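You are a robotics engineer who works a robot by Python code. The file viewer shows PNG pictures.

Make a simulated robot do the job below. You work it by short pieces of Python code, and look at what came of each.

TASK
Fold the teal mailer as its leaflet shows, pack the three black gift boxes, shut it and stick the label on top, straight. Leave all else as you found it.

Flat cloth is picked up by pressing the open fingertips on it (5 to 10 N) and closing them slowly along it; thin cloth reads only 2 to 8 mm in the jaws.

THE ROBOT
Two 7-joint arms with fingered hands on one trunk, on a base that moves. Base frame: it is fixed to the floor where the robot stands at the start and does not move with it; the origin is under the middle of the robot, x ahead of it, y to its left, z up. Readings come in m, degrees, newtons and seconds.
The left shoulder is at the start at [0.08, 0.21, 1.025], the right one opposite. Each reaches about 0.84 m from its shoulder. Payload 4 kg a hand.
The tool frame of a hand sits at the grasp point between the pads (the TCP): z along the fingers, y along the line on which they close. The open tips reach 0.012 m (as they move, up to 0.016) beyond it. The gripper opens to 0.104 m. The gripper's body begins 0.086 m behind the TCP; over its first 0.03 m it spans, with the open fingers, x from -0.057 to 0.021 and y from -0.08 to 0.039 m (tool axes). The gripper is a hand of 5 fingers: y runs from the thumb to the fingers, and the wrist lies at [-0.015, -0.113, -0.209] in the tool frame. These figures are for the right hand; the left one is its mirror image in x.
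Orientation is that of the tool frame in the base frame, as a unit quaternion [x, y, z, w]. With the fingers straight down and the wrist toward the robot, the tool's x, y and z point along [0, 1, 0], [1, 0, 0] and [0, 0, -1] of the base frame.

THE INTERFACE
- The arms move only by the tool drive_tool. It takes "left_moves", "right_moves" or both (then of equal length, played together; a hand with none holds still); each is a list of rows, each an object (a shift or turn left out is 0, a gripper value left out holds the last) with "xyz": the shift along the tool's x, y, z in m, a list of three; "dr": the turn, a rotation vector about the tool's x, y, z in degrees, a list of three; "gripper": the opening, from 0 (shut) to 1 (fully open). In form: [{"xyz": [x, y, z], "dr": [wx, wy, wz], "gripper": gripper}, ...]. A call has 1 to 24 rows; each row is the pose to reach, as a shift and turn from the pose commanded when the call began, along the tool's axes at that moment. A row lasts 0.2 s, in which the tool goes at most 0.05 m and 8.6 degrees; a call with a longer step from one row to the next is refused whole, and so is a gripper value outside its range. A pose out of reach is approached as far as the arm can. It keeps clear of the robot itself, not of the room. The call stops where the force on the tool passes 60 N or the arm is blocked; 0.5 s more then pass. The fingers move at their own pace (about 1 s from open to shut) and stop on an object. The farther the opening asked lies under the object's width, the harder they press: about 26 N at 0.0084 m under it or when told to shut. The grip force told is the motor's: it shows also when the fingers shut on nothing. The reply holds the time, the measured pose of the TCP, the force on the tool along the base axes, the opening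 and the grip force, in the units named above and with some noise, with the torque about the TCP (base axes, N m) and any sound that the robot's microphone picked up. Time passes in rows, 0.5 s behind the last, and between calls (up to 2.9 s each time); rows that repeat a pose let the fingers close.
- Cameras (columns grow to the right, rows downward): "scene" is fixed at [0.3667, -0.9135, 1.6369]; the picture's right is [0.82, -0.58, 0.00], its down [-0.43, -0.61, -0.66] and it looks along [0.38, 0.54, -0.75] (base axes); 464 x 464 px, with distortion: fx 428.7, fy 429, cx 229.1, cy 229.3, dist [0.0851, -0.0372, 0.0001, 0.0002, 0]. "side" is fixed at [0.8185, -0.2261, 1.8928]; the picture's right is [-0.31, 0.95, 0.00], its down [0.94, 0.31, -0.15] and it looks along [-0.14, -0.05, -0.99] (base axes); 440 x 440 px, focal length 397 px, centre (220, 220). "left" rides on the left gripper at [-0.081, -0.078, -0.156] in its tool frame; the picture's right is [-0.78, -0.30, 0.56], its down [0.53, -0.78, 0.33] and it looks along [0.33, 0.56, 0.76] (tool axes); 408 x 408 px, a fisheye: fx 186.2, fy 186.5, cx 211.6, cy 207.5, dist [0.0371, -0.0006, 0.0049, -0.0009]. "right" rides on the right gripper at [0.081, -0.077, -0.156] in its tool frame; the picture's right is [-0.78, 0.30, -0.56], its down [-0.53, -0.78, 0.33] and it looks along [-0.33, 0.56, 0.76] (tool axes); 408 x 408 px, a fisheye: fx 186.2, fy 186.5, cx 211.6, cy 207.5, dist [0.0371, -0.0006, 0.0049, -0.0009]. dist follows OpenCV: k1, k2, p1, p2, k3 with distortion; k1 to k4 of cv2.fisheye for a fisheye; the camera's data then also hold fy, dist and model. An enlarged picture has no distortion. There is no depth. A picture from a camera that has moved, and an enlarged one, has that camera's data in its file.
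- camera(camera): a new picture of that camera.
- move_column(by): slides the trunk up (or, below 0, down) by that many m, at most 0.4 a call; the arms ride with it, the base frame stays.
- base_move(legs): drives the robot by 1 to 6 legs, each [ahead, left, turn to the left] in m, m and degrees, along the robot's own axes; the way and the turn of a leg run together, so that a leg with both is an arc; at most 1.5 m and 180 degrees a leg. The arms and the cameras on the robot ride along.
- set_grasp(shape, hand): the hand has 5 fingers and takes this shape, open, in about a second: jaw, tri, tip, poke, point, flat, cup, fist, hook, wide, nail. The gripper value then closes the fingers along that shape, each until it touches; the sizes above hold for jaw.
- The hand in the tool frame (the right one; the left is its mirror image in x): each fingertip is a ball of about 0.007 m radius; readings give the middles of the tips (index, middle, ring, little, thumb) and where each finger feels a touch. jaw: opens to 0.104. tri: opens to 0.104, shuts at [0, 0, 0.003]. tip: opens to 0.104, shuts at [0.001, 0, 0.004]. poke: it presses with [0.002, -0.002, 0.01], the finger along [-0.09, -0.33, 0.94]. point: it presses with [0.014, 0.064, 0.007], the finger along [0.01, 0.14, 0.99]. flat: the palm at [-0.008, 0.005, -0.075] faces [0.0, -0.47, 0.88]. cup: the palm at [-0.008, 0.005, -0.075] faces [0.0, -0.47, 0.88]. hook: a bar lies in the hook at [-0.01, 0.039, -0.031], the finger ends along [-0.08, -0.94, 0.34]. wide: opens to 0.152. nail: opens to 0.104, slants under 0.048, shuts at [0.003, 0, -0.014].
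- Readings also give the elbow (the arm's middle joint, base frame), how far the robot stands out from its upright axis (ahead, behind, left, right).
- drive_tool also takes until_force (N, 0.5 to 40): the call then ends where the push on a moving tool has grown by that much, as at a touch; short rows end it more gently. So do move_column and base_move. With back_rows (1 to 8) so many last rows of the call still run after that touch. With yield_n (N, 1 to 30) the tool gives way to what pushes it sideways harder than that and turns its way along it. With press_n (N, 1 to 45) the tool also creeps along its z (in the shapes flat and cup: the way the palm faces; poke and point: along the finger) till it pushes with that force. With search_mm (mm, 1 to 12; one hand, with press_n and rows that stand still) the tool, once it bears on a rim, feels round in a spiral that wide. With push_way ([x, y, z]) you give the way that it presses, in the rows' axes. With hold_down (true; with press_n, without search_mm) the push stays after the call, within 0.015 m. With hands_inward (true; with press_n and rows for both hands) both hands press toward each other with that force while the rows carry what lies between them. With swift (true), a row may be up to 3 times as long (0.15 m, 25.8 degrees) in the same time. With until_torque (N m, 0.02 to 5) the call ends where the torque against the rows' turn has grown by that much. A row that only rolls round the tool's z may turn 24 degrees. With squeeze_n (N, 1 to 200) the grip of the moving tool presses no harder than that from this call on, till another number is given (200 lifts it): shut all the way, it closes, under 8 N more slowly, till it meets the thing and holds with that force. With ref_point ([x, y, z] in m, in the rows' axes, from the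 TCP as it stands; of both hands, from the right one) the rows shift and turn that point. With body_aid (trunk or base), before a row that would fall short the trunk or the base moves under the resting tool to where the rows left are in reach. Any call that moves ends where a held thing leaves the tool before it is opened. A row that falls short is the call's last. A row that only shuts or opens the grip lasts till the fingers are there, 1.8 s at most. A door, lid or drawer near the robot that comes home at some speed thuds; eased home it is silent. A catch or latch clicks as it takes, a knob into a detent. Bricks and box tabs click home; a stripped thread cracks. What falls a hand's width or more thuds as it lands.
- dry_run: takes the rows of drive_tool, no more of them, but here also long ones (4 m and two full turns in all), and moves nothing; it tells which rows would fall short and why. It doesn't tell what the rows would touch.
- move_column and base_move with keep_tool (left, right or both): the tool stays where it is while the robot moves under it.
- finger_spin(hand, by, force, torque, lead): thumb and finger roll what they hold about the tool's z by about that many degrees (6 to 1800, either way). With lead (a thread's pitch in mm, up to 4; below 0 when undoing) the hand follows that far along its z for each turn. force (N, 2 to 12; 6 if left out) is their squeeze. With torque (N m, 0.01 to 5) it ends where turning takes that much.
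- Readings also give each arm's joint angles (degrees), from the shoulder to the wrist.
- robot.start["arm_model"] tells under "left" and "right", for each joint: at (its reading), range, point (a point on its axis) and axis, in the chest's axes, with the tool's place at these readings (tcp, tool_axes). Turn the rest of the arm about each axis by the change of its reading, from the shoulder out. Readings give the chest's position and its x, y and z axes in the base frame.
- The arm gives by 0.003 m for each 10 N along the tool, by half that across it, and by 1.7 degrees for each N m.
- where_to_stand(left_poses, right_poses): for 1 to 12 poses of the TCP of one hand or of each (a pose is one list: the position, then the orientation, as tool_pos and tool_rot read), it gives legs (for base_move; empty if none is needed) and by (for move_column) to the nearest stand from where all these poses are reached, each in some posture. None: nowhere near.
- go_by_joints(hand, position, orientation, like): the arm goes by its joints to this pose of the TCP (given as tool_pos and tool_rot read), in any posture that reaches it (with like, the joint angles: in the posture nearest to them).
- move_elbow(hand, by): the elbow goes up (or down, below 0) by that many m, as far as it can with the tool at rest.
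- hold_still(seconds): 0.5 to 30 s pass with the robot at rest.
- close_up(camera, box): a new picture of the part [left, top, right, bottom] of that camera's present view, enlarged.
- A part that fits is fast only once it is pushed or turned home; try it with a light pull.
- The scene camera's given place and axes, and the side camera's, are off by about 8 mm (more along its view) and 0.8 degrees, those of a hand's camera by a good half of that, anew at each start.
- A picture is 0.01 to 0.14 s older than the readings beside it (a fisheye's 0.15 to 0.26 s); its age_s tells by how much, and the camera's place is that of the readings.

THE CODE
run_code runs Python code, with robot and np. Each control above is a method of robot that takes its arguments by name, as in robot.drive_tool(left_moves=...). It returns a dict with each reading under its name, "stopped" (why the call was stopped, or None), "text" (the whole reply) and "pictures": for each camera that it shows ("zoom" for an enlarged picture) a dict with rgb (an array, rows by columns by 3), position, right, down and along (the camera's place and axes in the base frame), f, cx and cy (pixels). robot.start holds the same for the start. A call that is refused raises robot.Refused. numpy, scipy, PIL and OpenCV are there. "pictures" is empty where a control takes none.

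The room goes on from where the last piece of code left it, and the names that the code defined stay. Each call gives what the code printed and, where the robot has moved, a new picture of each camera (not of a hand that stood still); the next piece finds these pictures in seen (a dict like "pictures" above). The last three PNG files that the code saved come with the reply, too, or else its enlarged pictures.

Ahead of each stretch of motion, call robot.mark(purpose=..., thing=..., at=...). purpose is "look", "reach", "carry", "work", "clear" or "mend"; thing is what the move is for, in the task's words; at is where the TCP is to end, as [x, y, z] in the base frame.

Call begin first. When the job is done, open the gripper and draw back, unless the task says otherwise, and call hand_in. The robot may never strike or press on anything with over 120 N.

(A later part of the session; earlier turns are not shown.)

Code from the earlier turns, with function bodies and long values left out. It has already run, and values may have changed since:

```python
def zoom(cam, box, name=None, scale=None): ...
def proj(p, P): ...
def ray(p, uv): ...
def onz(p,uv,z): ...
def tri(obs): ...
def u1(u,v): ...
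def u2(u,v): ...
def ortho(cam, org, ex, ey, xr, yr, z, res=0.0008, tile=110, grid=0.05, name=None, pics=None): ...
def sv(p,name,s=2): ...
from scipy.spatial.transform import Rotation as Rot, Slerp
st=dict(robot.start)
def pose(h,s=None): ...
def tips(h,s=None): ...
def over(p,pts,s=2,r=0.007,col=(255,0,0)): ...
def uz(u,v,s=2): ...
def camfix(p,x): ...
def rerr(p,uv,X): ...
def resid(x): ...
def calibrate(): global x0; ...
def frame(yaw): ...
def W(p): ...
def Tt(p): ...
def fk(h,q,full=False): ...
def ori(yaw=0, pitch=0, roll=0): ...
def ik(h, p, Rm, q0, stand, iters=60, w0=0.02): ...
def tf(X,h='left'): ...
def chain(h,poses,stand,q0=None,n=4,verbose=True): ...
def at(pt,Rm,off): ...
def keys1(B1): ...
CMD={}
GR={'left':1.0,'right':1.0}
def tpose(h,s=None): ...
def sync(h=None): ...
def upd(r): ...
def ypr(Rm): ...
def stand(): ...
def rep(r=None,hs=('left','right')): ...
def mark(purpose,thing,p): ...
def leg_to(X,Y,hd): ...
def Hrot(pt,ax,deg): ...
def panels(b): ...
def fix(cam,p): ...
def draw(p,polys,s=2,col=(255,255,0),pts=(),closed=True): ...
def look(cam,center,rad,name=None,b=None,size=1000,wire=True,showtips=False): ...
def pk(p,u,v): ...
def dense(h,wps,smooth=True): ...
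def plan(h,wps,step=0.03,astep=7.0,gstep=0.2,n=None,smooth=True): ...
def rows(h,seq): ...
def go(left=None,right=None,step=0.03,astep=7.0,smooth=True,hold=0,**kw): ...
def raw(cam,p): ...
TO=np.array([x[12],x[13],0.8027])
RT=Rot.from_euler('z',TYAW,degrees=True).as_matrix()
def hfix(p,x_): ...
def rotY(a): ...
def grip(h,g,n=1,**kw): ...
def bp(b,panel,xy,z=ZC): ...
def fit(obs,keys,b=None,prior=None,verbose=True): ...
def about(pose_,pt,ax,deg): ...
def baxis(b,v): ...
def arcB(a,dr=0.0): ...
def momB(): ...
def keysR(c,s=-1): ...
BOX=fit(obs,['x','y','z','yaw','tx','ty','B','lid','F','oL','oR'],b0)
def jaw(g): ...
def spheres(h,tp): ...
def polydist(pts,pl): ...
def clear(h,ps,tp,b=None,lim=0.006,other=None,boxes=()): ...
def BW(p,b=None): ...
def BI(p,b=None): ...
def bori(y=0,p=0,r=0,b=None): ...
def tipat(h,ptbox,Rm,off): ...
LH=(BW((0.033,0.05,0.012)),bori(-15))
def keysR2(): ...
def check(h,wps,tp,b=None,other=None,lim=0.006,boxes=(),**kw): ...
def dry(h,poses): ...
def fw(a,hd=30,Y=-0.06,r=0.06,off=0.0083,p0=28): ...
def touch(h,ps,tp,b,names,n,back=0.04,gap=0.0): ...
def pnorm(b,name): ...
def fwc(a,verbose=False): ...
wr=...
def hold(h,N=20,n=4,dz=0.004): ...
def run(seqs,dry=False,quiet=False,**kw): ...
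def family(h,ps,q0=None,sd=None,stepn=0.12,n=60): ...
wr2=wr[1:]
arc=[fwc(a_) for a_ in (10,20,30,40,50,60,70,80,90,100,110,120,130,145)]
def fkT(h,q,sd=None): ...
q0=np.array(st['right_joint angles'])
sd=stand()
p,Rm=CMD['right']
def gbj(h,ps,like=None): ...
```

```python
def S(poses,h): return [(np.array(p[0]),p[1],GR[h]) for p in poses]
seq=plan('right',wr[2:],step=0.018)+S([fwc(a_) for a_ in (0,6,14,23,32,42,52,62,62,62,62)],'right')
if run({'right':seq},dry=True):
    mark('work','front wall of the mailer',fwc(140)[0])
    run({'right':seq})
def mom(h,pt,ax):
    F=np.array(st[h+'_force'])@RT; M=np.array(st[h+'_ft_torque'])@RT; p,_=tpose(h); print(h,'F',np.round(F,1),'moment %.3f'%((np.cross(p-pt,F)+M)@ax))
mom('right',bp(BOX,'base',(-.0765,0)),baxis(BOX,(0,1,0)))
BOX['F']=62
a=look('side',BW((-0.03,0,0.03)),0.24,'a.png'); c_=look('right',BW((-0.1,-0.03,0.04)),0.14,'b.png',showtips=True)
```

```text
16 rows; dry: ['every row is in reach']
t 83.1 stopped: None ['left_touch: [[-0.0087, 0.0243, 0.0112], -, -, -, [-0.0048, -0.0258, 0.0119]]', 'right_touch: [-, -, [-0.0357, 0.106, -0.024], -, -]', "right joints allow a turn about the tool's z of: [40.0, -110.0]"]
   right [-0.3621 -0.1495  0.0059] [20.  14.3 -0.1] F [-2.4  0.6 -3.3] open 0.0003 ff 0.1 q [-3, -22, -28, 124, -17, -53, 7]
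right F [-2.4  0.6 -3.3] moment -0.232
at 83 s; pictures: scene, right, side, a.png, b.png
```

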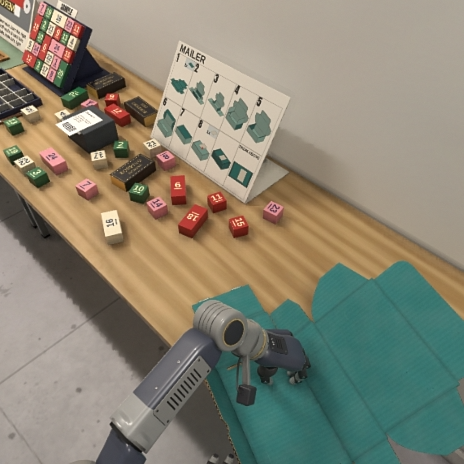

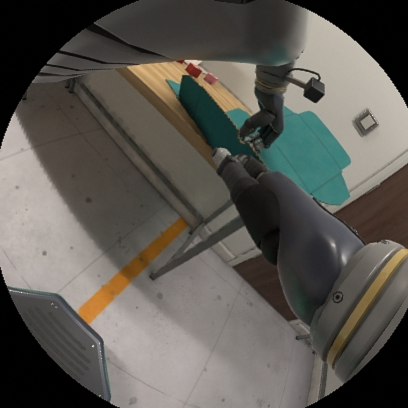

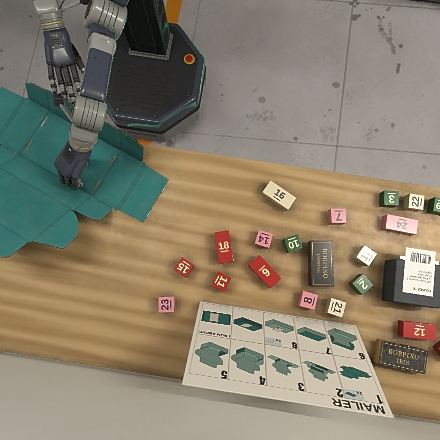

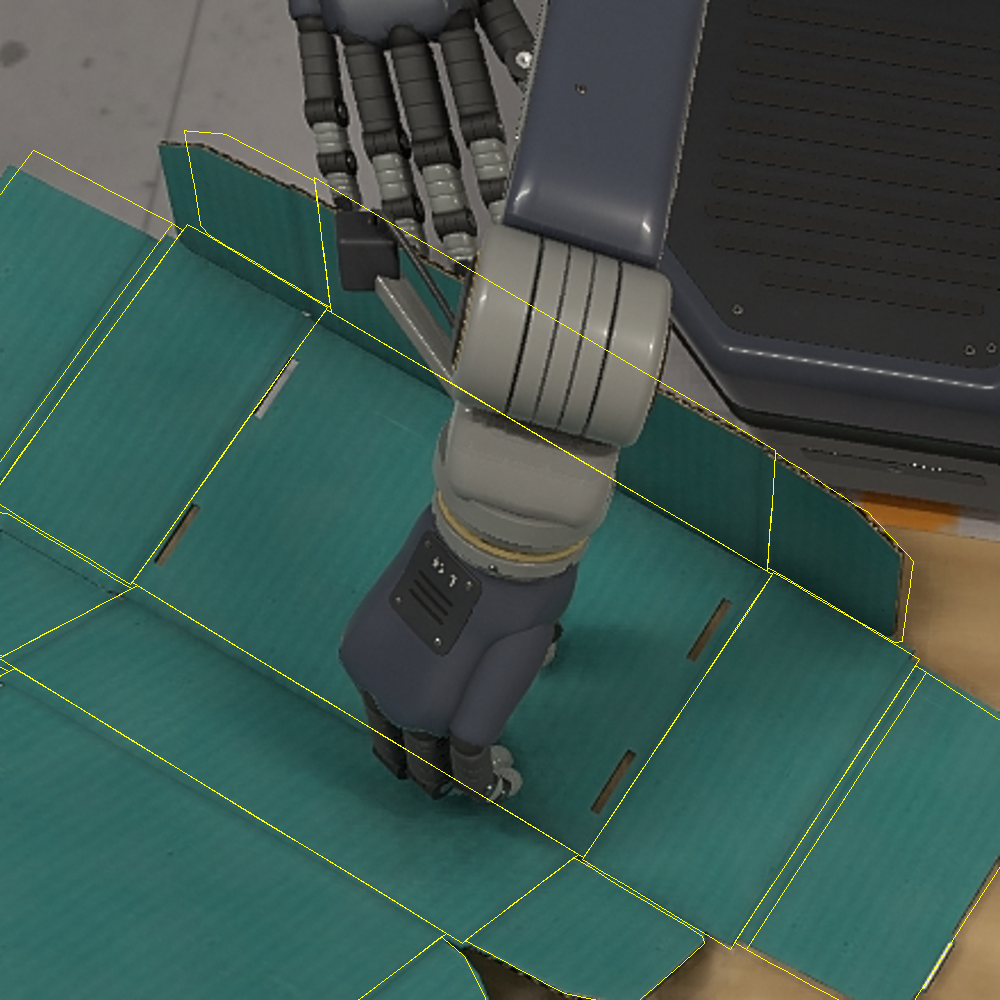

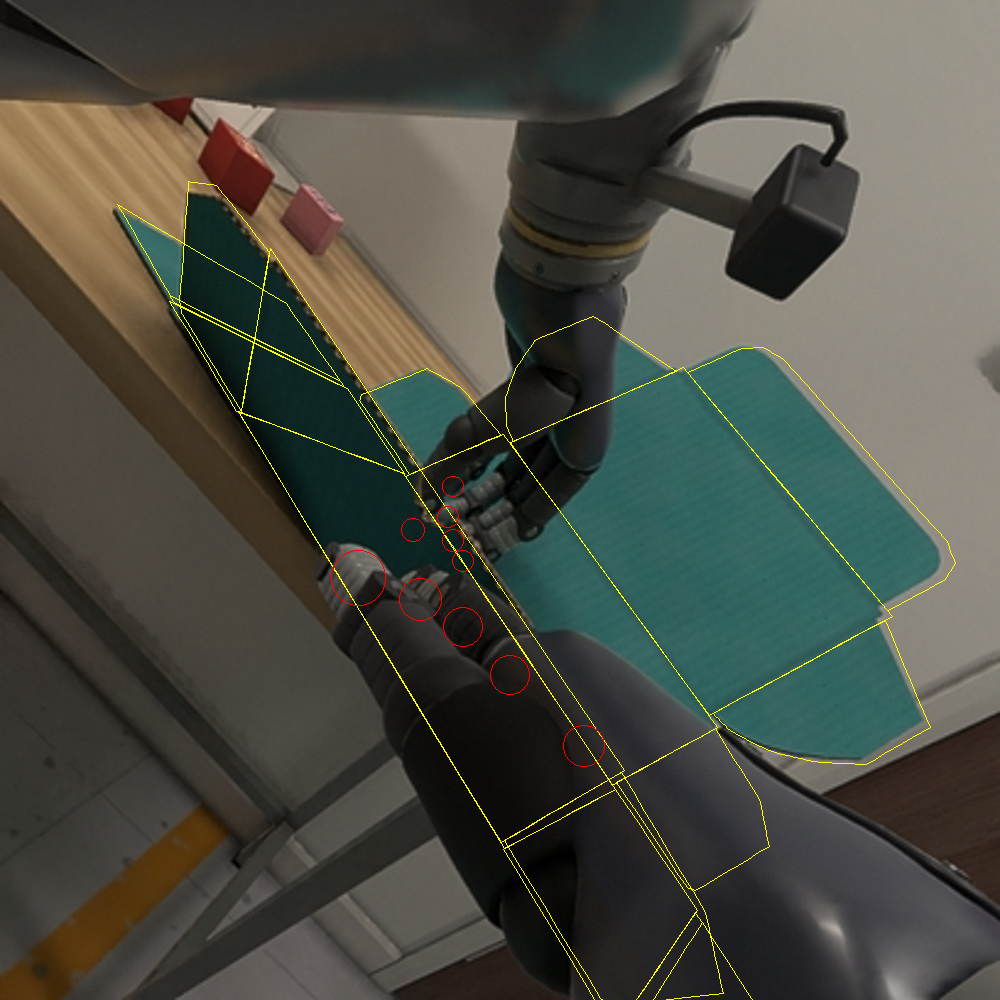

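```python
print(st['right_fingertips'])
obs=[(a,(709,629),'base',(-.04,.116)),(a,(613,781),'base',(.04,.116)),(a,(276,389),'base',(-.04,-.116)),(a,(177,535),'base',(.04,-.116)),(a,(10,167),'iR',(-.0705,-.283)),(a,(160,143),'eFR',(-.136,-.1915)),(a,(903,560),'eFL',(-.136,.1915)),(a,(706,940),'eBL',(.136,.1915)),
(c_,(188,192),'eFL',(-.136,.1915)),(c_,(114,209),'iL',(-.0705,.283)),(c_,(922,718),'dR',(.272,-.18)),(c_,(592,316),'dL',(.272,.18))]
BOX=fit(obs,['x','y','yaw','F','B','eFR'])
FLAT=np.array(st['right_fingertips']); MT=FLAT[1]
LHn=tpose('left')
def fwc(a,verbose=False,hd=42,Y=-0.055):
    b=dict(BOX,F=a); ps,info=touch('right',fw(a,hd,Y,r=0.06,p0=20),FLAT,b,['F','eFR'],pnorm(b,'F'))
    if verbose: print(a,info,clear('right',ps,FLAT,b,other=('left',LHn,jaw(0.3))),np.round(ps[0],3))
    return ps
for a_ in (62,80,100,120,140,150): fwc(a_,True)
print(tpose('right')[0], BI(Tt(tips('left'))))
seq=S([fwc(a_) for a_ in (70,80,90,100,110,120,128,135,140)],'right'); run({'right':seq},dry=True)
```

```text
[[0.0108, 0.0966, -0.0247], [-0.0109, 0.1068, -0.0198], [-0.0321, 0.0983, -0.024], [-0.0547, 0.076, -0.0386], [0.0414, 0.0575, -0.0468]]
{'x': (-0.1373, 0.4), 'y': (-0.1263, 0.4), 'yaw': (-20.6554, 0.1), 'F': (62.0737, 1.3), 'B': (41.7696, 0.3), 'eFR': (0.5624, 1.5)}
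res mm [ 0.4  0.7  0.3  0.9  0.2  0.   4.1 39.6  2.   1.3  1.4  3.4]
62 ('litT', 'F', -8) {'rng2:F': 3, 'rngT:F': 1, 'lit2:F': 2, 'litT:F': 0, 'lit2:eFR': 3, 'litT:eFR': 4} [-0.364 -0.161  0.   ]
80 ('rngT', 'F', -8) {'rng2:F': 3, 'rngT:F': 0, 'lit2:F': 4, 'litT:F': 2, 'lit2:eFR': 6, 'litT:eFR': 5} [-0.349 -0.168  0.014]
100 ('rngT', 'F', -7) {'rng2:F': 4, 'rngT:F': 0, 'litT:F': 5} [-0.332 -0.176  0.027]
120 ('rngT', 'F', -5) {'midT:F': 5, 'rng2:F': 5, 'rngT:F': 0} [-0.314 -0.186  0.036]
140 ('rngT', 'F', -1) {'midT:F': 1, 'rng2:F': 5, 'rngT:F': 0} [-0.296 -0.194  0.036]
150 ('midT', 'F', 0) {'mid2:F': 6, 'midT:F': 0, 'rng2:F': 5, 'rngT:F': 0} [-0.289 -0.197  0.033]
[-0.3621 -0.1495  0.0059] [[0.0538 0.0395 0.0077]
 [0.057  0.0551 0.0087]
 [0.0622 0.0709 0.0128]
 [0.0667 0.0851 0.0245]
 [0.0102 0.0566 0.0089]]
9 rows; dry: ['every row is in reach']
at 83 s; pictures: scene, side
```

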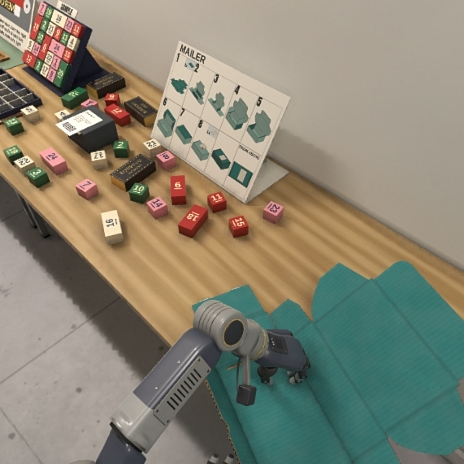

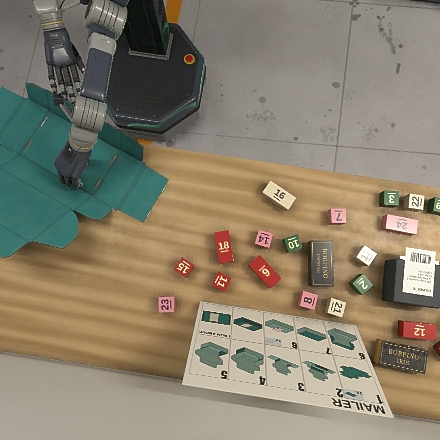

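```python
def armclear(h,ps,tp):
    o='left' if h=='right' else 'right'; pts=fkT(o,st[o+'_joint angles'])[2]; a_,b_=pts[3],pts[5]
    nm,c,r=spheres(h,tp); c=ps[0]+c@ps[1].T; t=np.clip((c-a_)@(b_-a_)/((b_-a_)@(b_-a_)),0,1); d=np.linalg.norm(c-a_-t[:,None]*(b_-a_),axis=1)-r-0.035
    return nm[d.argmin()],round(d.min(),3)
print([armclear('right',fwc(a_),FLAT) for a_ in (62,90,120,140)])
assert min(armclear('right',fwc(a_),FLAT)[1] for a_ in (62,90,120,140))>0.005
mark('work','front wall of the mailer',fwc(140)[0])
run({'right':S([fwc(a_) for a_ in (70,80,90,100,110,120,128,135,140,140,140,140)],'right')})
mom('right',bp(BOX,'base',(-.0765,0)),baxis(BOX,(0,1,0)))
BOX['F']=140
a1=look('side',BW((-0.03,0,0.03)),0.24,'a.png')
run({'right':S([fwc(a_) for a_ in (135,127,118,109,100,91,82,75,70)],'right')})
BOX['F']=90
a=look('side',BW((-0.03,0,0.03)),0.24,'b.png')
```

```text
[('cam', np.float64(0.039)), ('cam', np.float64(0.037)), ('cam', np.float64(0.05)), ('cam', np.float64(0.056))]
!! off right [0.0033 0.0014 0.0039] 0.9
t 86.0 stopped: None ['left_touch: [[-0.0088, 0.0246, 0.0126], -, -, -, [-0.0029, -0.0261, 0.0113]]', 'right_touch: [-, [-0.0142, 0.1144, -0.0189], [-0.0346, 0.1055, -0.0259], -, -]', "right joints allow a turn about the tool's z of: [60.0, -210.0]"]
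   right [-0.2925 -0.1925  0.0396] [21.5 -3.8 -0.3] F [0.2 1.2 3. ] open 0.0003 ff 0.1 q [0, 12, -21, 115, 4, -93, 1]
right F [0.2 1.2 3. ] moment -0.247
!! off right [0.0004 0.0017 0.0079] 3.0
t 88.3 stopped: None ['left_touch: [[-0.0103, 0.0239, 0.012], -, -, -, [-0.0039, -0.0252, 0.012]]', 'right_touch: [-, -, [-0.0359, 0.1073, -0.0258], -, -]', "right joints allow a turn about the tool's z of: [60.0, -210.0]"]
   right [-0.3572 -0.1625  0.015 ] [21.5 16.6 -1.1] F [-3.8  0.9  9.8] open 0.0003 ff 0.1 q [-3, -23, -23, 126, -11, -51, 1]
at 88 s; pictures: scene, right, side, a.png, b.png
```

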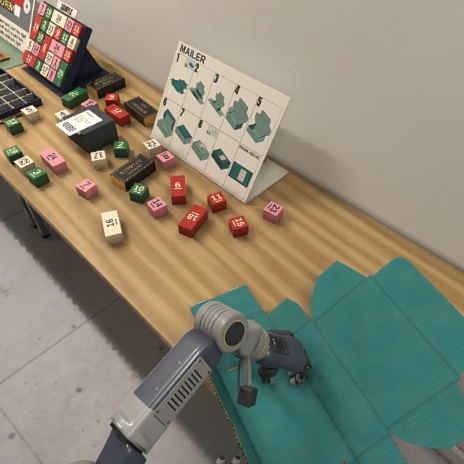

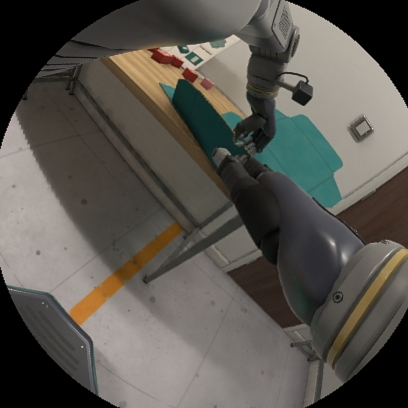

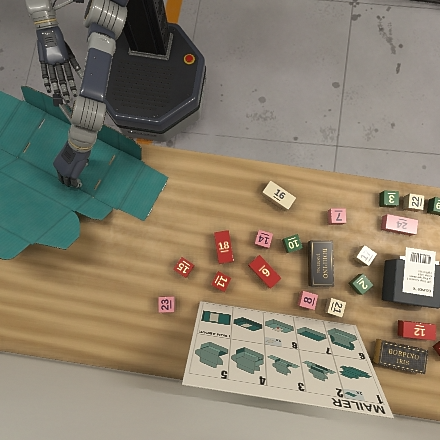

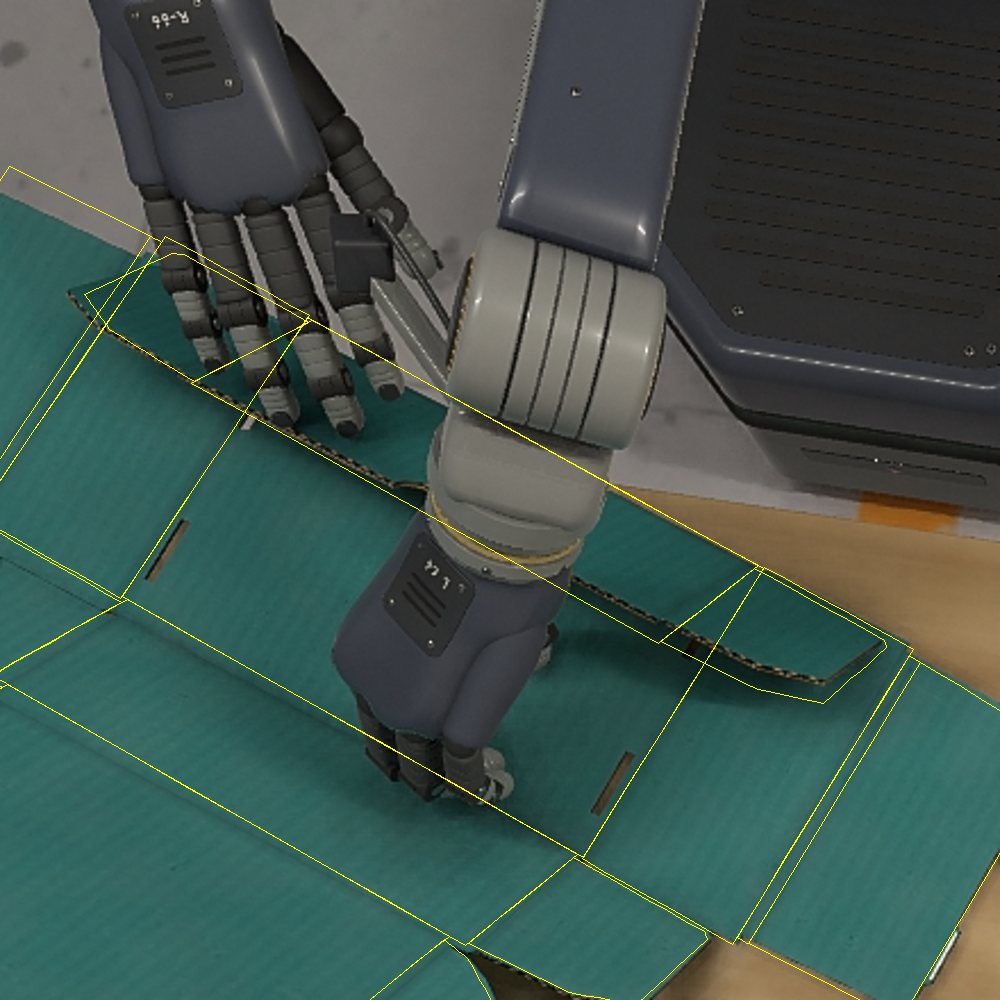

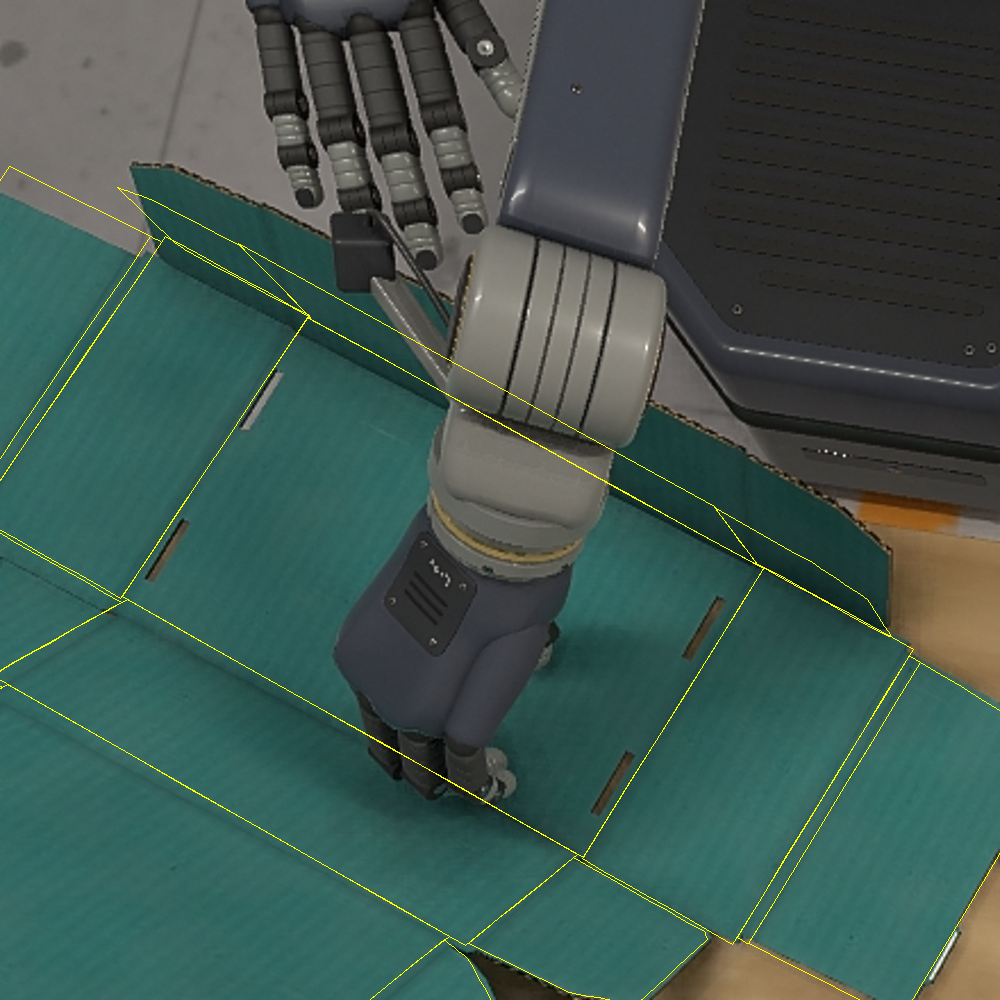

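```python
obs=[(a,(703,628),'base',(-.04,.116)),(a,(613,783),'base',(.04,.116)),(a,(262,401),'base',(-.04,-.116)),(a,(167,550),'base',(.04,-.116)),(a,(132,163),'eFR',(-.136,-.1915)),(a,(891,549),'eFL',(-.136,.1915))]
BOX=fit(obs,['x','y','yaw','F'])
fit([(a1,(67,291),'eFR',(-.136,-.1915)),(a1,(824,683),'eFL',(-.136,.1915))],['F'],dict(BOX,F=135))
print(st['right_fingertips']); T_=Tt(tips('right')); Mi=np.linalg.inv(panels(BOX)['F'][0]); print('tips in wall frame',(np.c_[T_,np.ones(5)]@Mi.T)[:,:3])
p,Rm=tpose('right'); print('touch',(Mi@np.r_[p+Rm@[-0.0359,0.1073,-0.0258],1])[:3])
look('side',T_[2],0.08,'a.png',wire=False,showtips=True); look('right',T_[2],0.05,'b.png',wire=False,showtips=True); look('left',T_[2],0.06,'c.png',wire=False,showtips=True)
```

```text
{'x': (-0.1336, 0.5), 'y': (-0.1293, 0.5), 'yaw': (-18.9174, 0.2), 'F': (66.2675, 1.0)}
res mm [0.5 0.5 0.3 0.7 0.2 0.2]
{'F': (131.2517, 0.9)}
res mm [0.7 0.8]
[[0.0108, 0.0966, -0.0247], [-0.0109, 0.1053, -0.0196], [-0.0316, 0.0994, -0.0272], [-0.0547, 0.075, -0.0358], [0.0414, 0.0575, -0.0468]]
tips in wall frame [[-0.1631 -0.0394 -0.0341]
 [-0.1526 -0.0496 -0.0152]
 [-0.1552 -0.0703 -0.006 ]
 [-0.1586 -0.1046 -0.0096]
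 [-0.1932 -0.0443 -0.0791]]
touch [-0.1525 -0.0684  0.0025]
at 88 s; pictures: a.png, b.png, c.png
```

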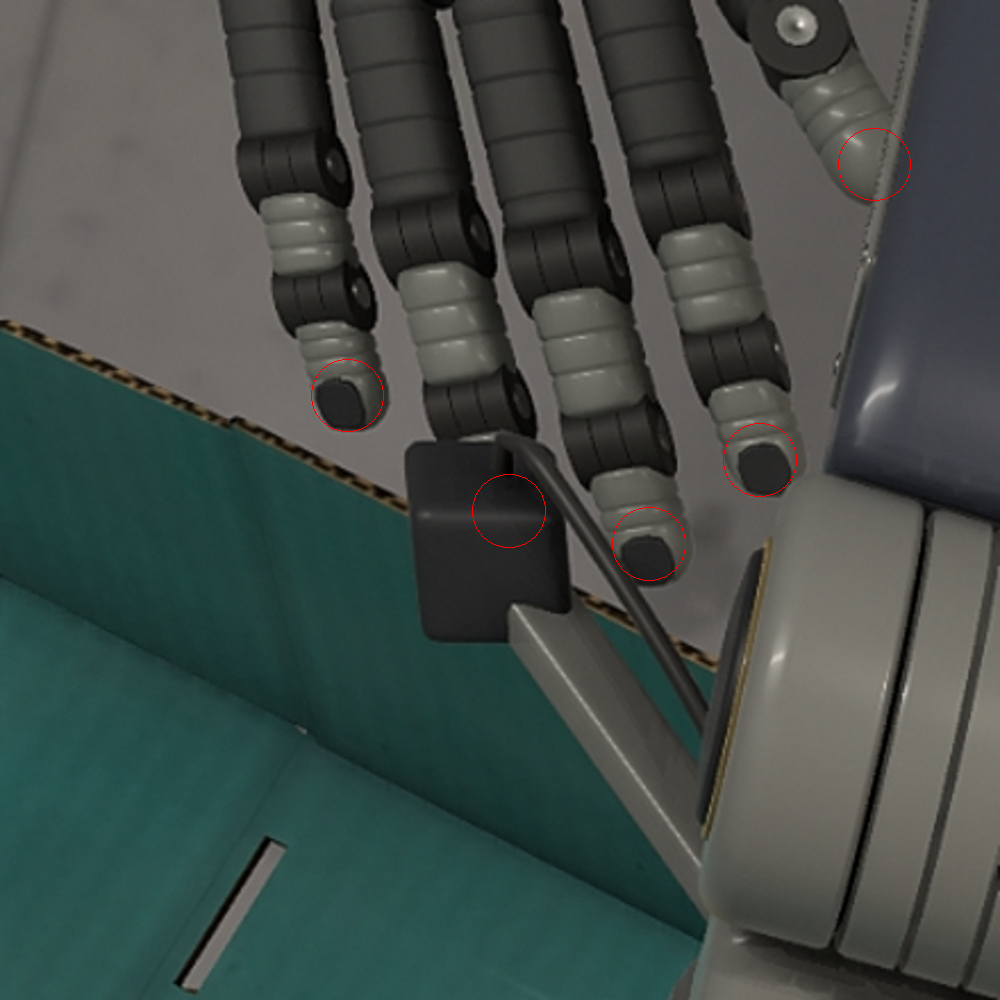

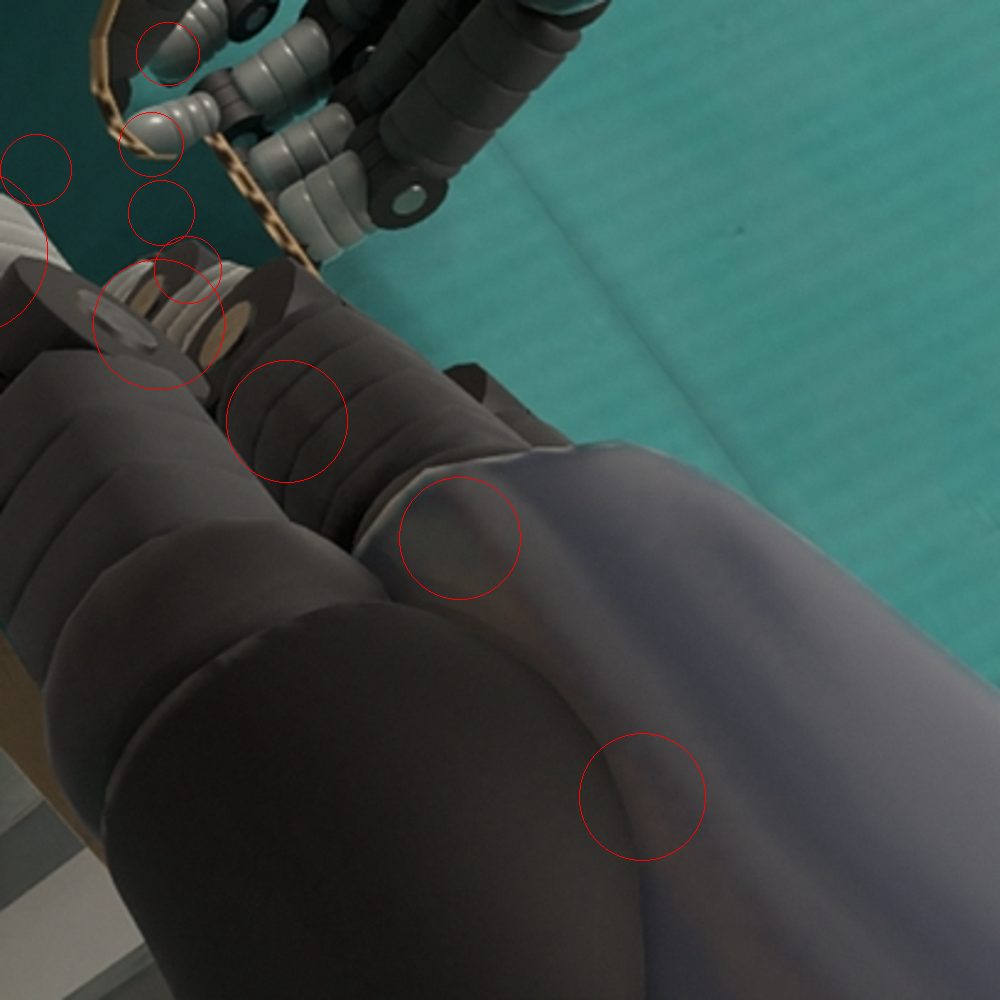

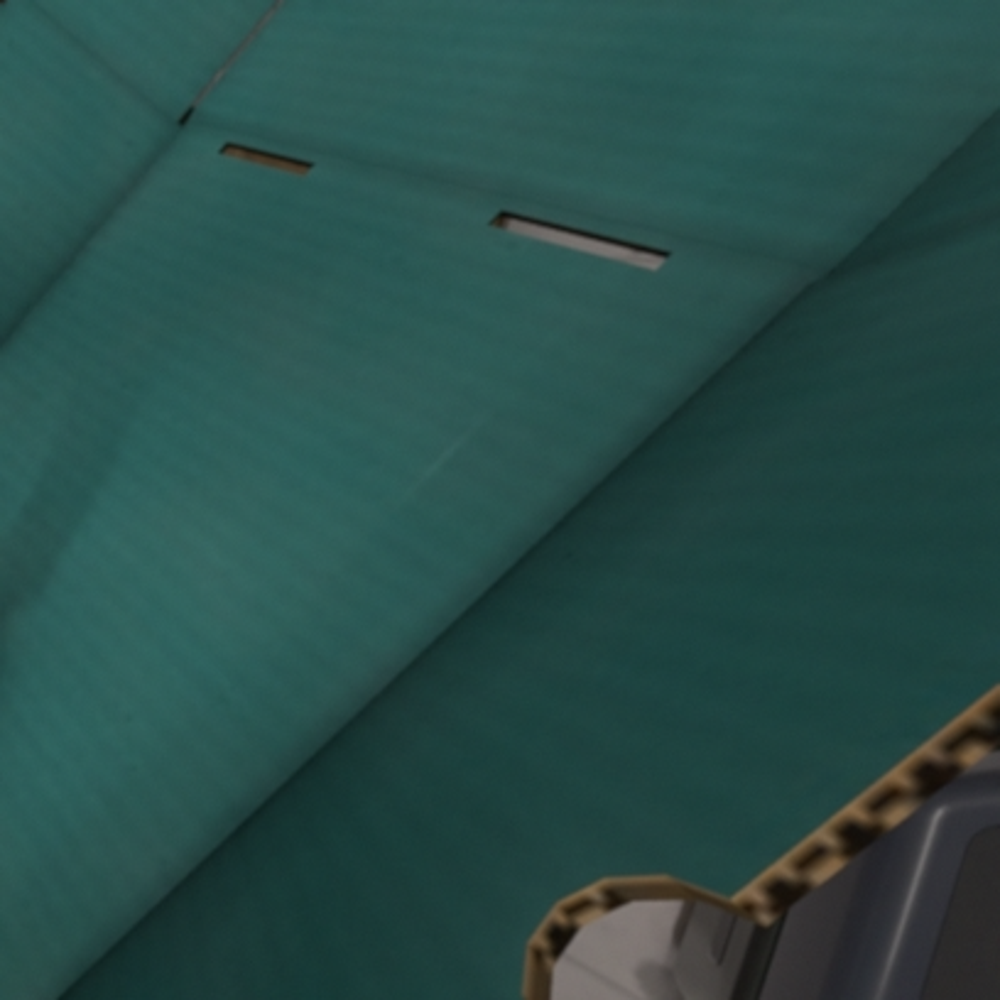

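```python
p,Rm=tpose('right'); up=baxis(BOX,(-np.cos(np.radians(66)),0,np.sin(np.radians(66)))); n=pnorm(BOX,'F')
mark('mend','front wall of the mailer',p-n*0.025)
go(right=[(p+up*0.004,Rm),(p+up*0.006-n*0.012,Rm),(p-up*0.008-n*0.03,Rm)],step=0.01)
a=look('side',BW((-0.03,0,0.03)),0.24,'a.png'); print(st['right_fingertips'])
```

```text
t 90.4 stopped: None ['left_touch: [[-0.0107, 0.0261, 0.0117], -, -, -, [-0.0043, -0.0255, 0.0127]]', "right joints allow a turn about the tool's z of: [30.0, -110.0]"]
   right [-0.3795 -0.1537 -0.0043] [21.6 16.8 -1.3] F [ 0.4 -0.2  0. ] open 0.0003 ff 0.0 q [-4, -30, -26, 125, -18, -44, 5]
[[0.0108, 0.0966, -0.0247], [-0.0109, 0.1053, -0.0196], [-0.0331, 0.0949, -0.0217], [-0.0547, 0.075, -0.0358], [0.0414, 0.0575, -0.0468]]
at 90 s; pictures: scene, right, side, a.png
```

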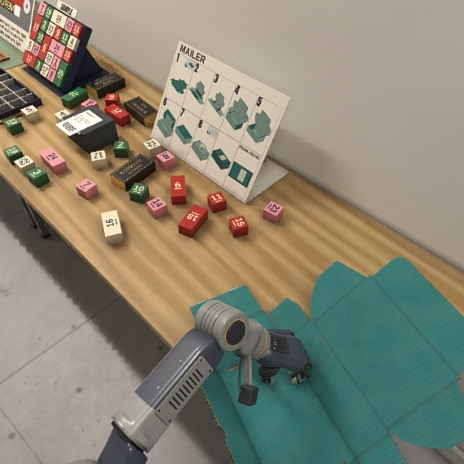

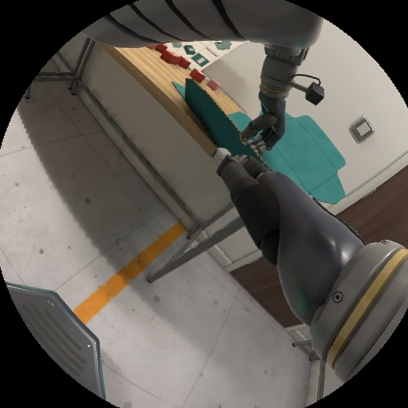

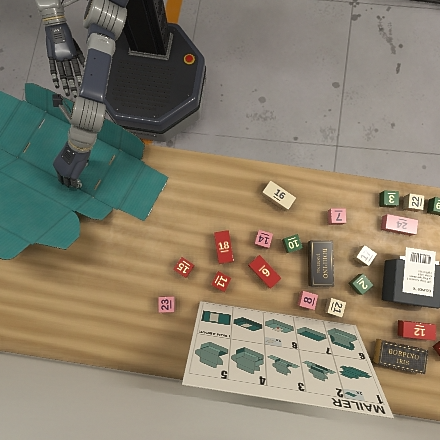

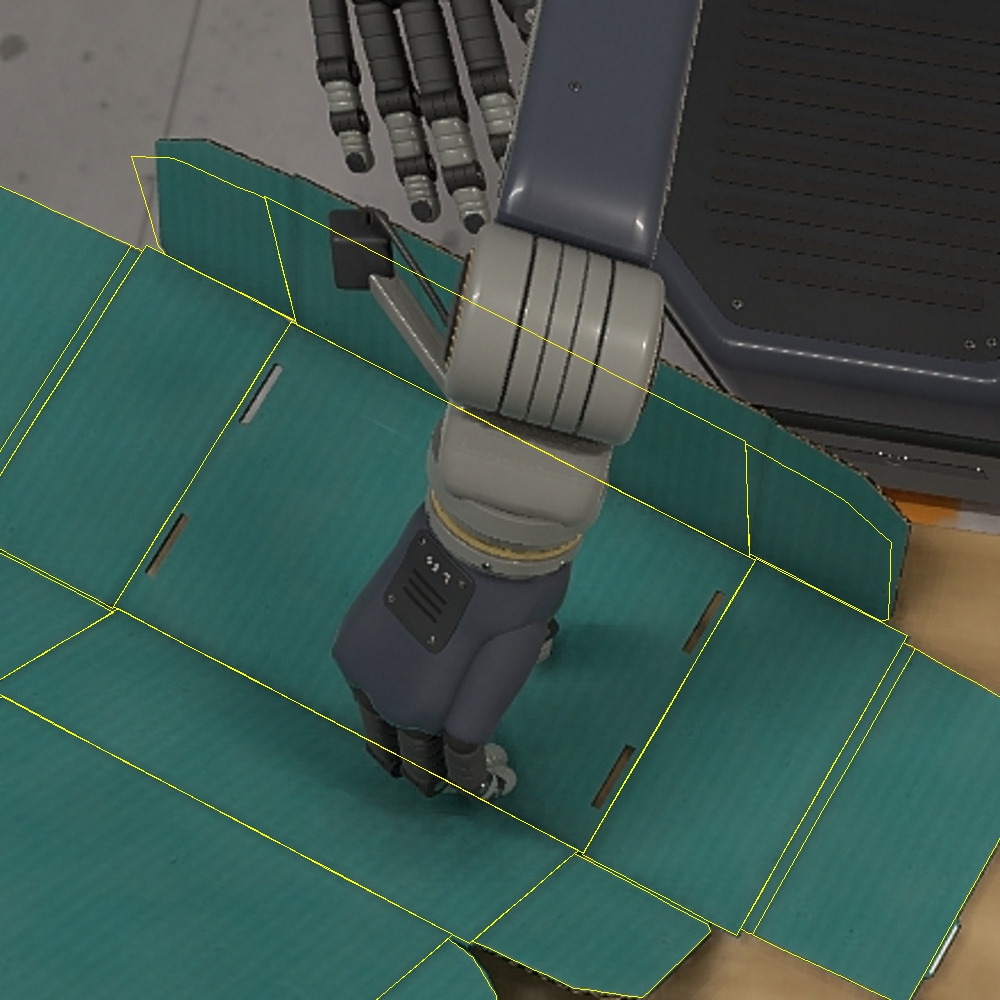

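```python
obs=[(a,(703,622),'base',(-.04,.116)),(a,(613,776),'base',(.04,.116)),(a,(261,394),'base',(-.04,-.116)),(a,(167,544),'base',(.04,-.116)),(a,(156,140),'eFR',(-.136,-.1915)),(a,(910,520),'eFL',(-.136,.1915))]
BOX=fit(obs,['x','y','yaw','F']); BOX['eFR']=0
FLAT=np.array([[0.011,0.095,-0.022],[-0.011,0.106,-0.019],[-0.032,0.096,-0.022],[-0.054,0.075,-0.036],[0.043,0.057,-0.046]]); MT=FLAT[1]
def inpanel(h,ps,tp,b,name):
    T_=ps[0]+(tp*[1 if h=='right' else -1,1,1])@ps[1].T; return (np.c_[T_,np.ones(5)]@np.linalg.inv(panels(b)[name][0]).T)[:,:3]
def fwc(a,verbose=False):
    b=dict(BOX,F=a); hd=np.interp(a,[60,130,178],[40,30,28]); r=np.interp(a,[60,130,178],[0.054,0.05,0.05])
    ps,info=touch('right',fw(a,hd,-0.055,r=r,p0=20),FLAT,b,['F','eFR'],pnorm(b,'F'),gap=0.001)
    if verbose: print(a,info,np.round(-inpanel('right',ps,FLAT,b,'F')[:4,0]-0.0765,3),clear('right',ps,FLAT,b,other=('left',LH,jaw(0))),armclear('right',ps,FLAT))
    return ps
LH=(BW((0.045,0.035,0.012)),bori(-18))
for a_ in (50,70,90,110,130,150,165,175): fwc(a_,True); 
print([clear('left',LH,jaw(0),dict(BOX,F=a_)) for a_ in (150,175)])
run({'right':S([fwc(a_) for a_ in (45,55,65,75,85,95,105,115,125,135,145,155,165,172,177)],'right')},dry=True)
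```

```text
{'x': (-0.1337, 0.5), 'y': (-0.1295, 0.5), 'yaw': (-18.7829, 0.2), 'F': (50.4873, 1.2)}
res mm [0.5 0.6 0.6 0.5 0.1 0.4]
50 ('litT', 'F', -7) [0.069 0.054 0.051 0.059] {'rng2:F': 3, 'rngT:F': 3, 'lit2:F': 2, 'litT:F': 1, 'lit2:eFR': 4, 'litT:eFR': 5} ('cam', np.float64(0.049))
70 ('rngT', 'F', -6) [0.061 0.053 0.052 0.062] {'midT:F': 6, 'rng2:F': 3, 'rngT:F': 1, 'lit2:F': 5, 'litT:F': 3} ('cam', np.float64(0.036))
90 ('rngT', 'F', -5) [0.053 0.052 0.053 0.062] {'midT:F': 5, 'rng2:F': 4, 'rngT:F': 1} ('cam', np.float64(0.025))
110 ('rngT', 'F', -3) [0.046 0.051 0.054 0.063] {'midT:F': 3, 'rng2:F': 6, 'rngT:F': 1} ('cam', np.float64(0.022))
130 ('midT', 'F', -1) [0.039 0.05  0.054 0.06 ] {'midT:F': 1, 'rngT:F': 2} ('cam', np.float64(0.02))
150 ('midT', 'F', -1) [0.035 0.05  0.054 0.057] {'midT:F': 1, 'rngT:F': 4} ('cam', np.float64(0.023))
165 ('midT', 'F', -1) [0.033 0.05  0.053 0.053] {'midT:F': 1, 'rngT:F': 5} ('cam', np.float64(0.023))
175 ('midT', 'F', -1) [0.032 0.05  0.053 0.05 ] {'midT:base': 5, 'midT:F': 1} ('cam', np.float64(0.021))
[{'idx2:base': 3, 'idxT:base': -1, 'mid2:base': 2, 'midT:base': -1, 'rngT:base': 3, 'thb2:base': 6, 'thbT:base': 0, 'idx2:table': 4, 'idxT:table': 1, 'mid2:table': 4, 'midT:table': 1, 'rngT:table': 5, 'thbT:table': 2}, {'idx2:base': 3, 'idxT:base': -1, 'mid2:base': 2, 'midT:base': -1, 'rngT:base': 3, 'thb2:base': 6, 'thbT:base': 0, 'idx2:table': 4, 'idxT:table': 1, 'mid2:table': 4, 'midT:table': 1, 'rngT:table': 5, 'thbT:table': 2}]
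15 rows; dry: ['every row is in reach']
at 90 s; pictures: scene, side
```

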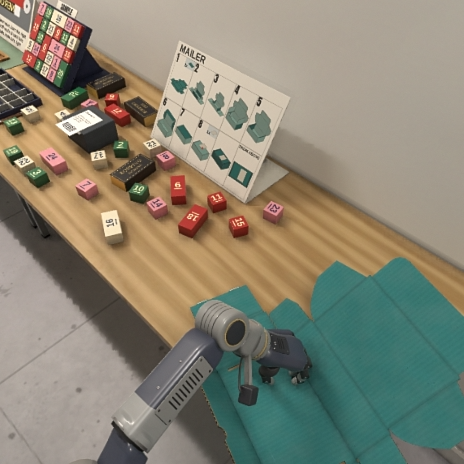

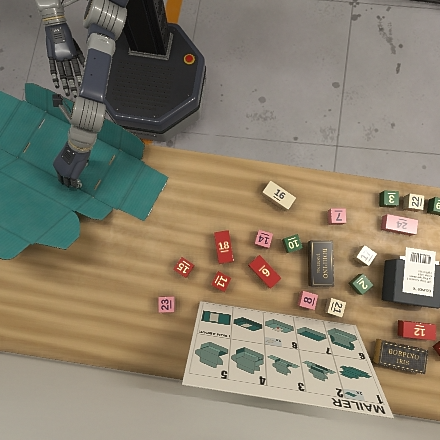

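```python
def unhold(h):
    p,Rm=tpose(h); F=np.array(st[h+'_force'])@RT; CMD[h]=(p-np.array([0.00015*F[0],0.00015*F[1],0.00055*F[2]]),Rm); return p,Rm
LH=(BW((0.045,0.05,0.012)),bori(-18))
p,Rm=unhold('left')
mark('work','hold the mailer base down',LH[0])
go(left=[(p+[0,0,0.006],Rm),(LH[0]+[0,0,0.006],LH[1],0.04)],step=0.012,hold=1)
sync('left')
run({'left':[(CMD['left'][0]-[0,0,d],CMD['left'][1],GR['left']) for d in (0.004,0.004,0.004,0.004,0.004)]},press_n=25,hold_down=True)
mark('work','front wall of the mailer',fwc(175)[0])
run({'right':S([fwc(a_) for a_ in (45,55,65,75,85,95,105,115,125,135,145,155,165,172,177,177,177)],'right')})
cF=bp(BOX,'base',(-.0765,0)); aF=baxis(BOX,(0,1,0))
mom('right',cF,aF)
BOX['F']=172
a1=look('side',BW((-0.03,0,0.03)),0.24,'a.png')
```

```text
!! off left [-0.0038  0.001  -0.0013] 0.7
t 91.7 stopped: None ["left joints allow a turn about the tool's z of: [50.0, -100.0]"]
   left [-0.0788 -0.0956  0.0167] [-37.4  -0.3   0. ] F [ 0.4 -0.3  0.5] open 0.0321 ff 0.1 q [-34, 53, 46, 58, -10, -71, -44]
t 93.0 stopped: None ['left_touch: [[-0.0099, 0.0237, 0.0119], [0.0072, 0.0219, 0.0122], -, -, [-0.0037, -0.0279, 0.0117]]', "left joints allow a turn about the tool's z of: [50.0, -100.0]"]
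   left [-0.0766 -0.0953  0.011 ] [-37.1  -0.   -0.3] F [-1.7  1.  25. ] open 0.0331 ff 0.0 q [-33, 53, 45, 56, -10, -70, -43]
!! off right [-0.0032  0.004   0.0117] 4.5
t 96.9 stopped: None ['left_touch: [[-0.0111, 0.0204, 0.0127], [0.0077, 0.0209, 0.0112], -, -, [-0.0027, -0.0226, 0.0108]]', 'right_touch: [-, [-0.0148, 0.1138, -0.0194], -, -, -]', "right joints allow a turn about the tool's z of: [40.0, -200.0]"]
   right [-0.2879 -0.1753  0.0334] [  9.5 -10.6  -0.7] F [-15.5  -1.9  18.5] open 0.0003 ff 0.1 q [-4, 20, -25, 107, -1, -100, 19]
right F [-15.5  -1.9  18.5] moment -1.408
at 97 s; pictures: scene, right, left, side, a.png
```

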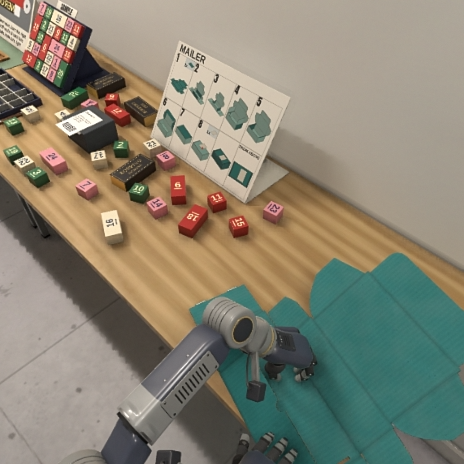

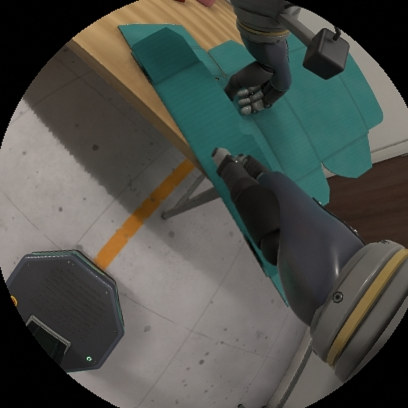

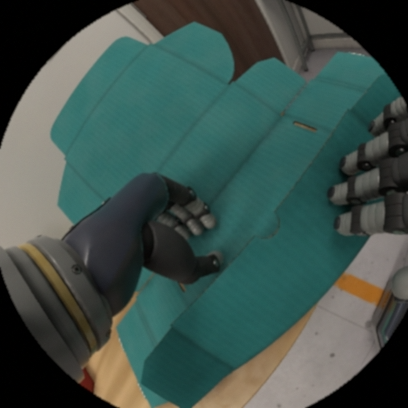

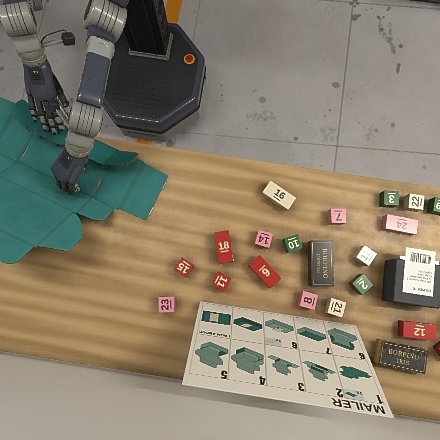

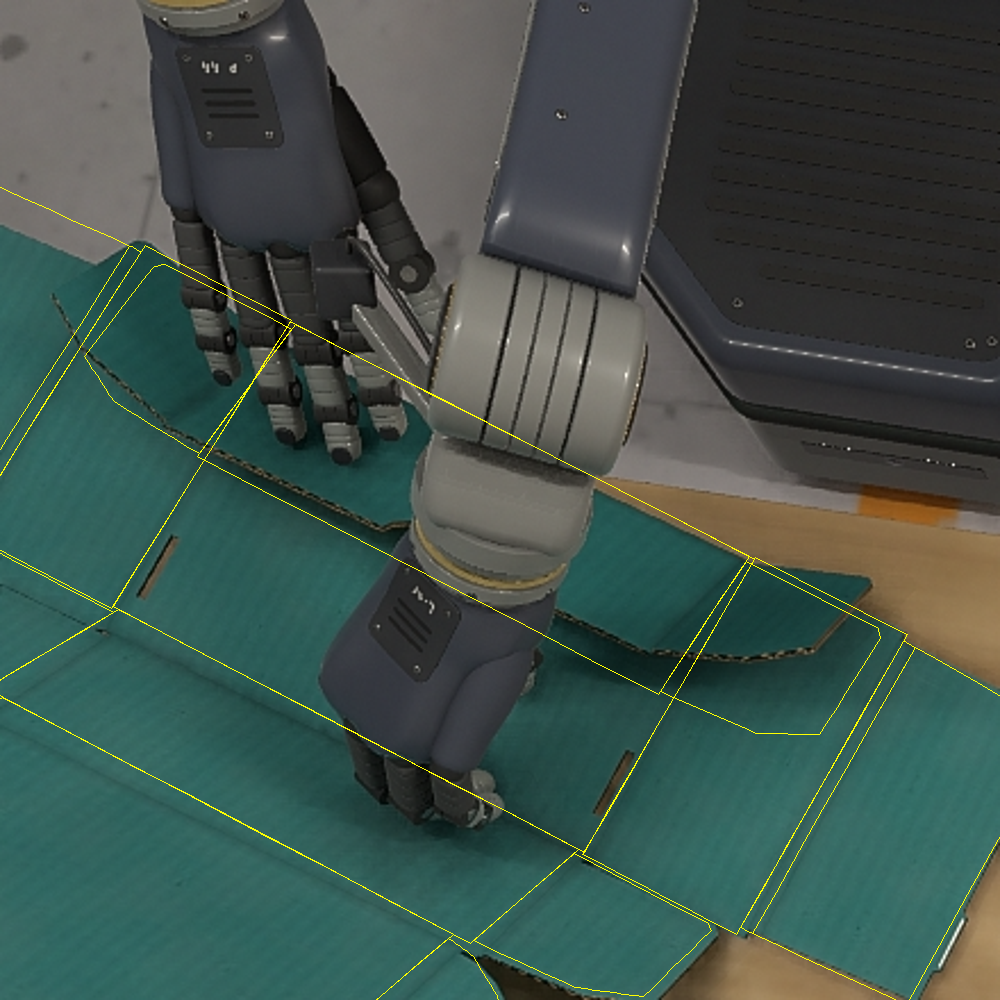

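```python
obs=[(a1,(613,783),'base',(.04,.116)),(a1,(158,566),'base',(.04,-.116)),(a1,(53,295),'eFR',(-.136,-.1915)),(a1,(813,650),'eFL',(-.136,.1915)),(a1,(870,578),'eFL',(-.081,.1905)),(a1,(138,242),'eFR',(-.081,-.1905)),(a1,(383,527),'F',(-.1535,-.0105)),(a1,(648,653),'F',(-.1535,.1197)),(a1,(210,452),'F',(-.1535,-.1197)),(a1,(718,935),'eBL',(.136,.1915))]
bb=fit(obs,['x','y','yaw','F','eFL','eFR'],dict(BOX,F=140))
BOX.update(x=bb['x'],y=bb['y'],yaw=bb['yaw'])
cF=bp(BOX,'base',(-.0765,0)); aF=baxis(BOX,(0,1,0))
print(inpanel('right',tpose('right'),FLAT,bb,'F'))
mark('work','front wall of the mailer',fwc(50)[0])
for angs in ([165,150,138,128,120,120,120,120,120],[110,100,100,100,100,100,100],[90,80,80,80,80,80,80]):
    run({'right':S([fwc(a_) for a_ in angs],'right')},quiet=True); mom('right',cF,aF); print(st['last'].get('right_touch'))
BOX['F']=80
a=look('side',BW((-0.03,0,0.03)),0.24,'a.png')
```

```text
{'x': (-0.128, 0.9), 'y': (-0.1308, 0.5), 'yaw': (-16.1073, 0.3), 'F': (147.2208, 1.1), 'eFL': (-20.7047, 1.2), 'eFR': (-23.8633, 1.8)}
res mm [ 2.9  1.1  1.5  0.2  1.5  1.4  1.9  1.3 19.5 35.7]
[[-0.1117 -0.0351 -0.0202]
 [-0.125  -0.0505 -0.0061]
 [-0.1283 -0.0734 -0.01  ]
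 [-0.1322 -0.1009 -0.0288]
 [-0.0913 -0.0201 -0.0692]]
right F [-1.7  1.  -0.3] moment -0.181
[None, None, [-0.0375, 0.1037, -0.022], None, None]
right F [-0.3  0.8 -0.4] moment -0.028
[None, None, [-0.0367, 0.1047, -0.0227], None, None]
right F [ 0.3  0.1 -0.4] moment -0.032
None
at 103 s; pictures: scene, right, left, side, a.png
```

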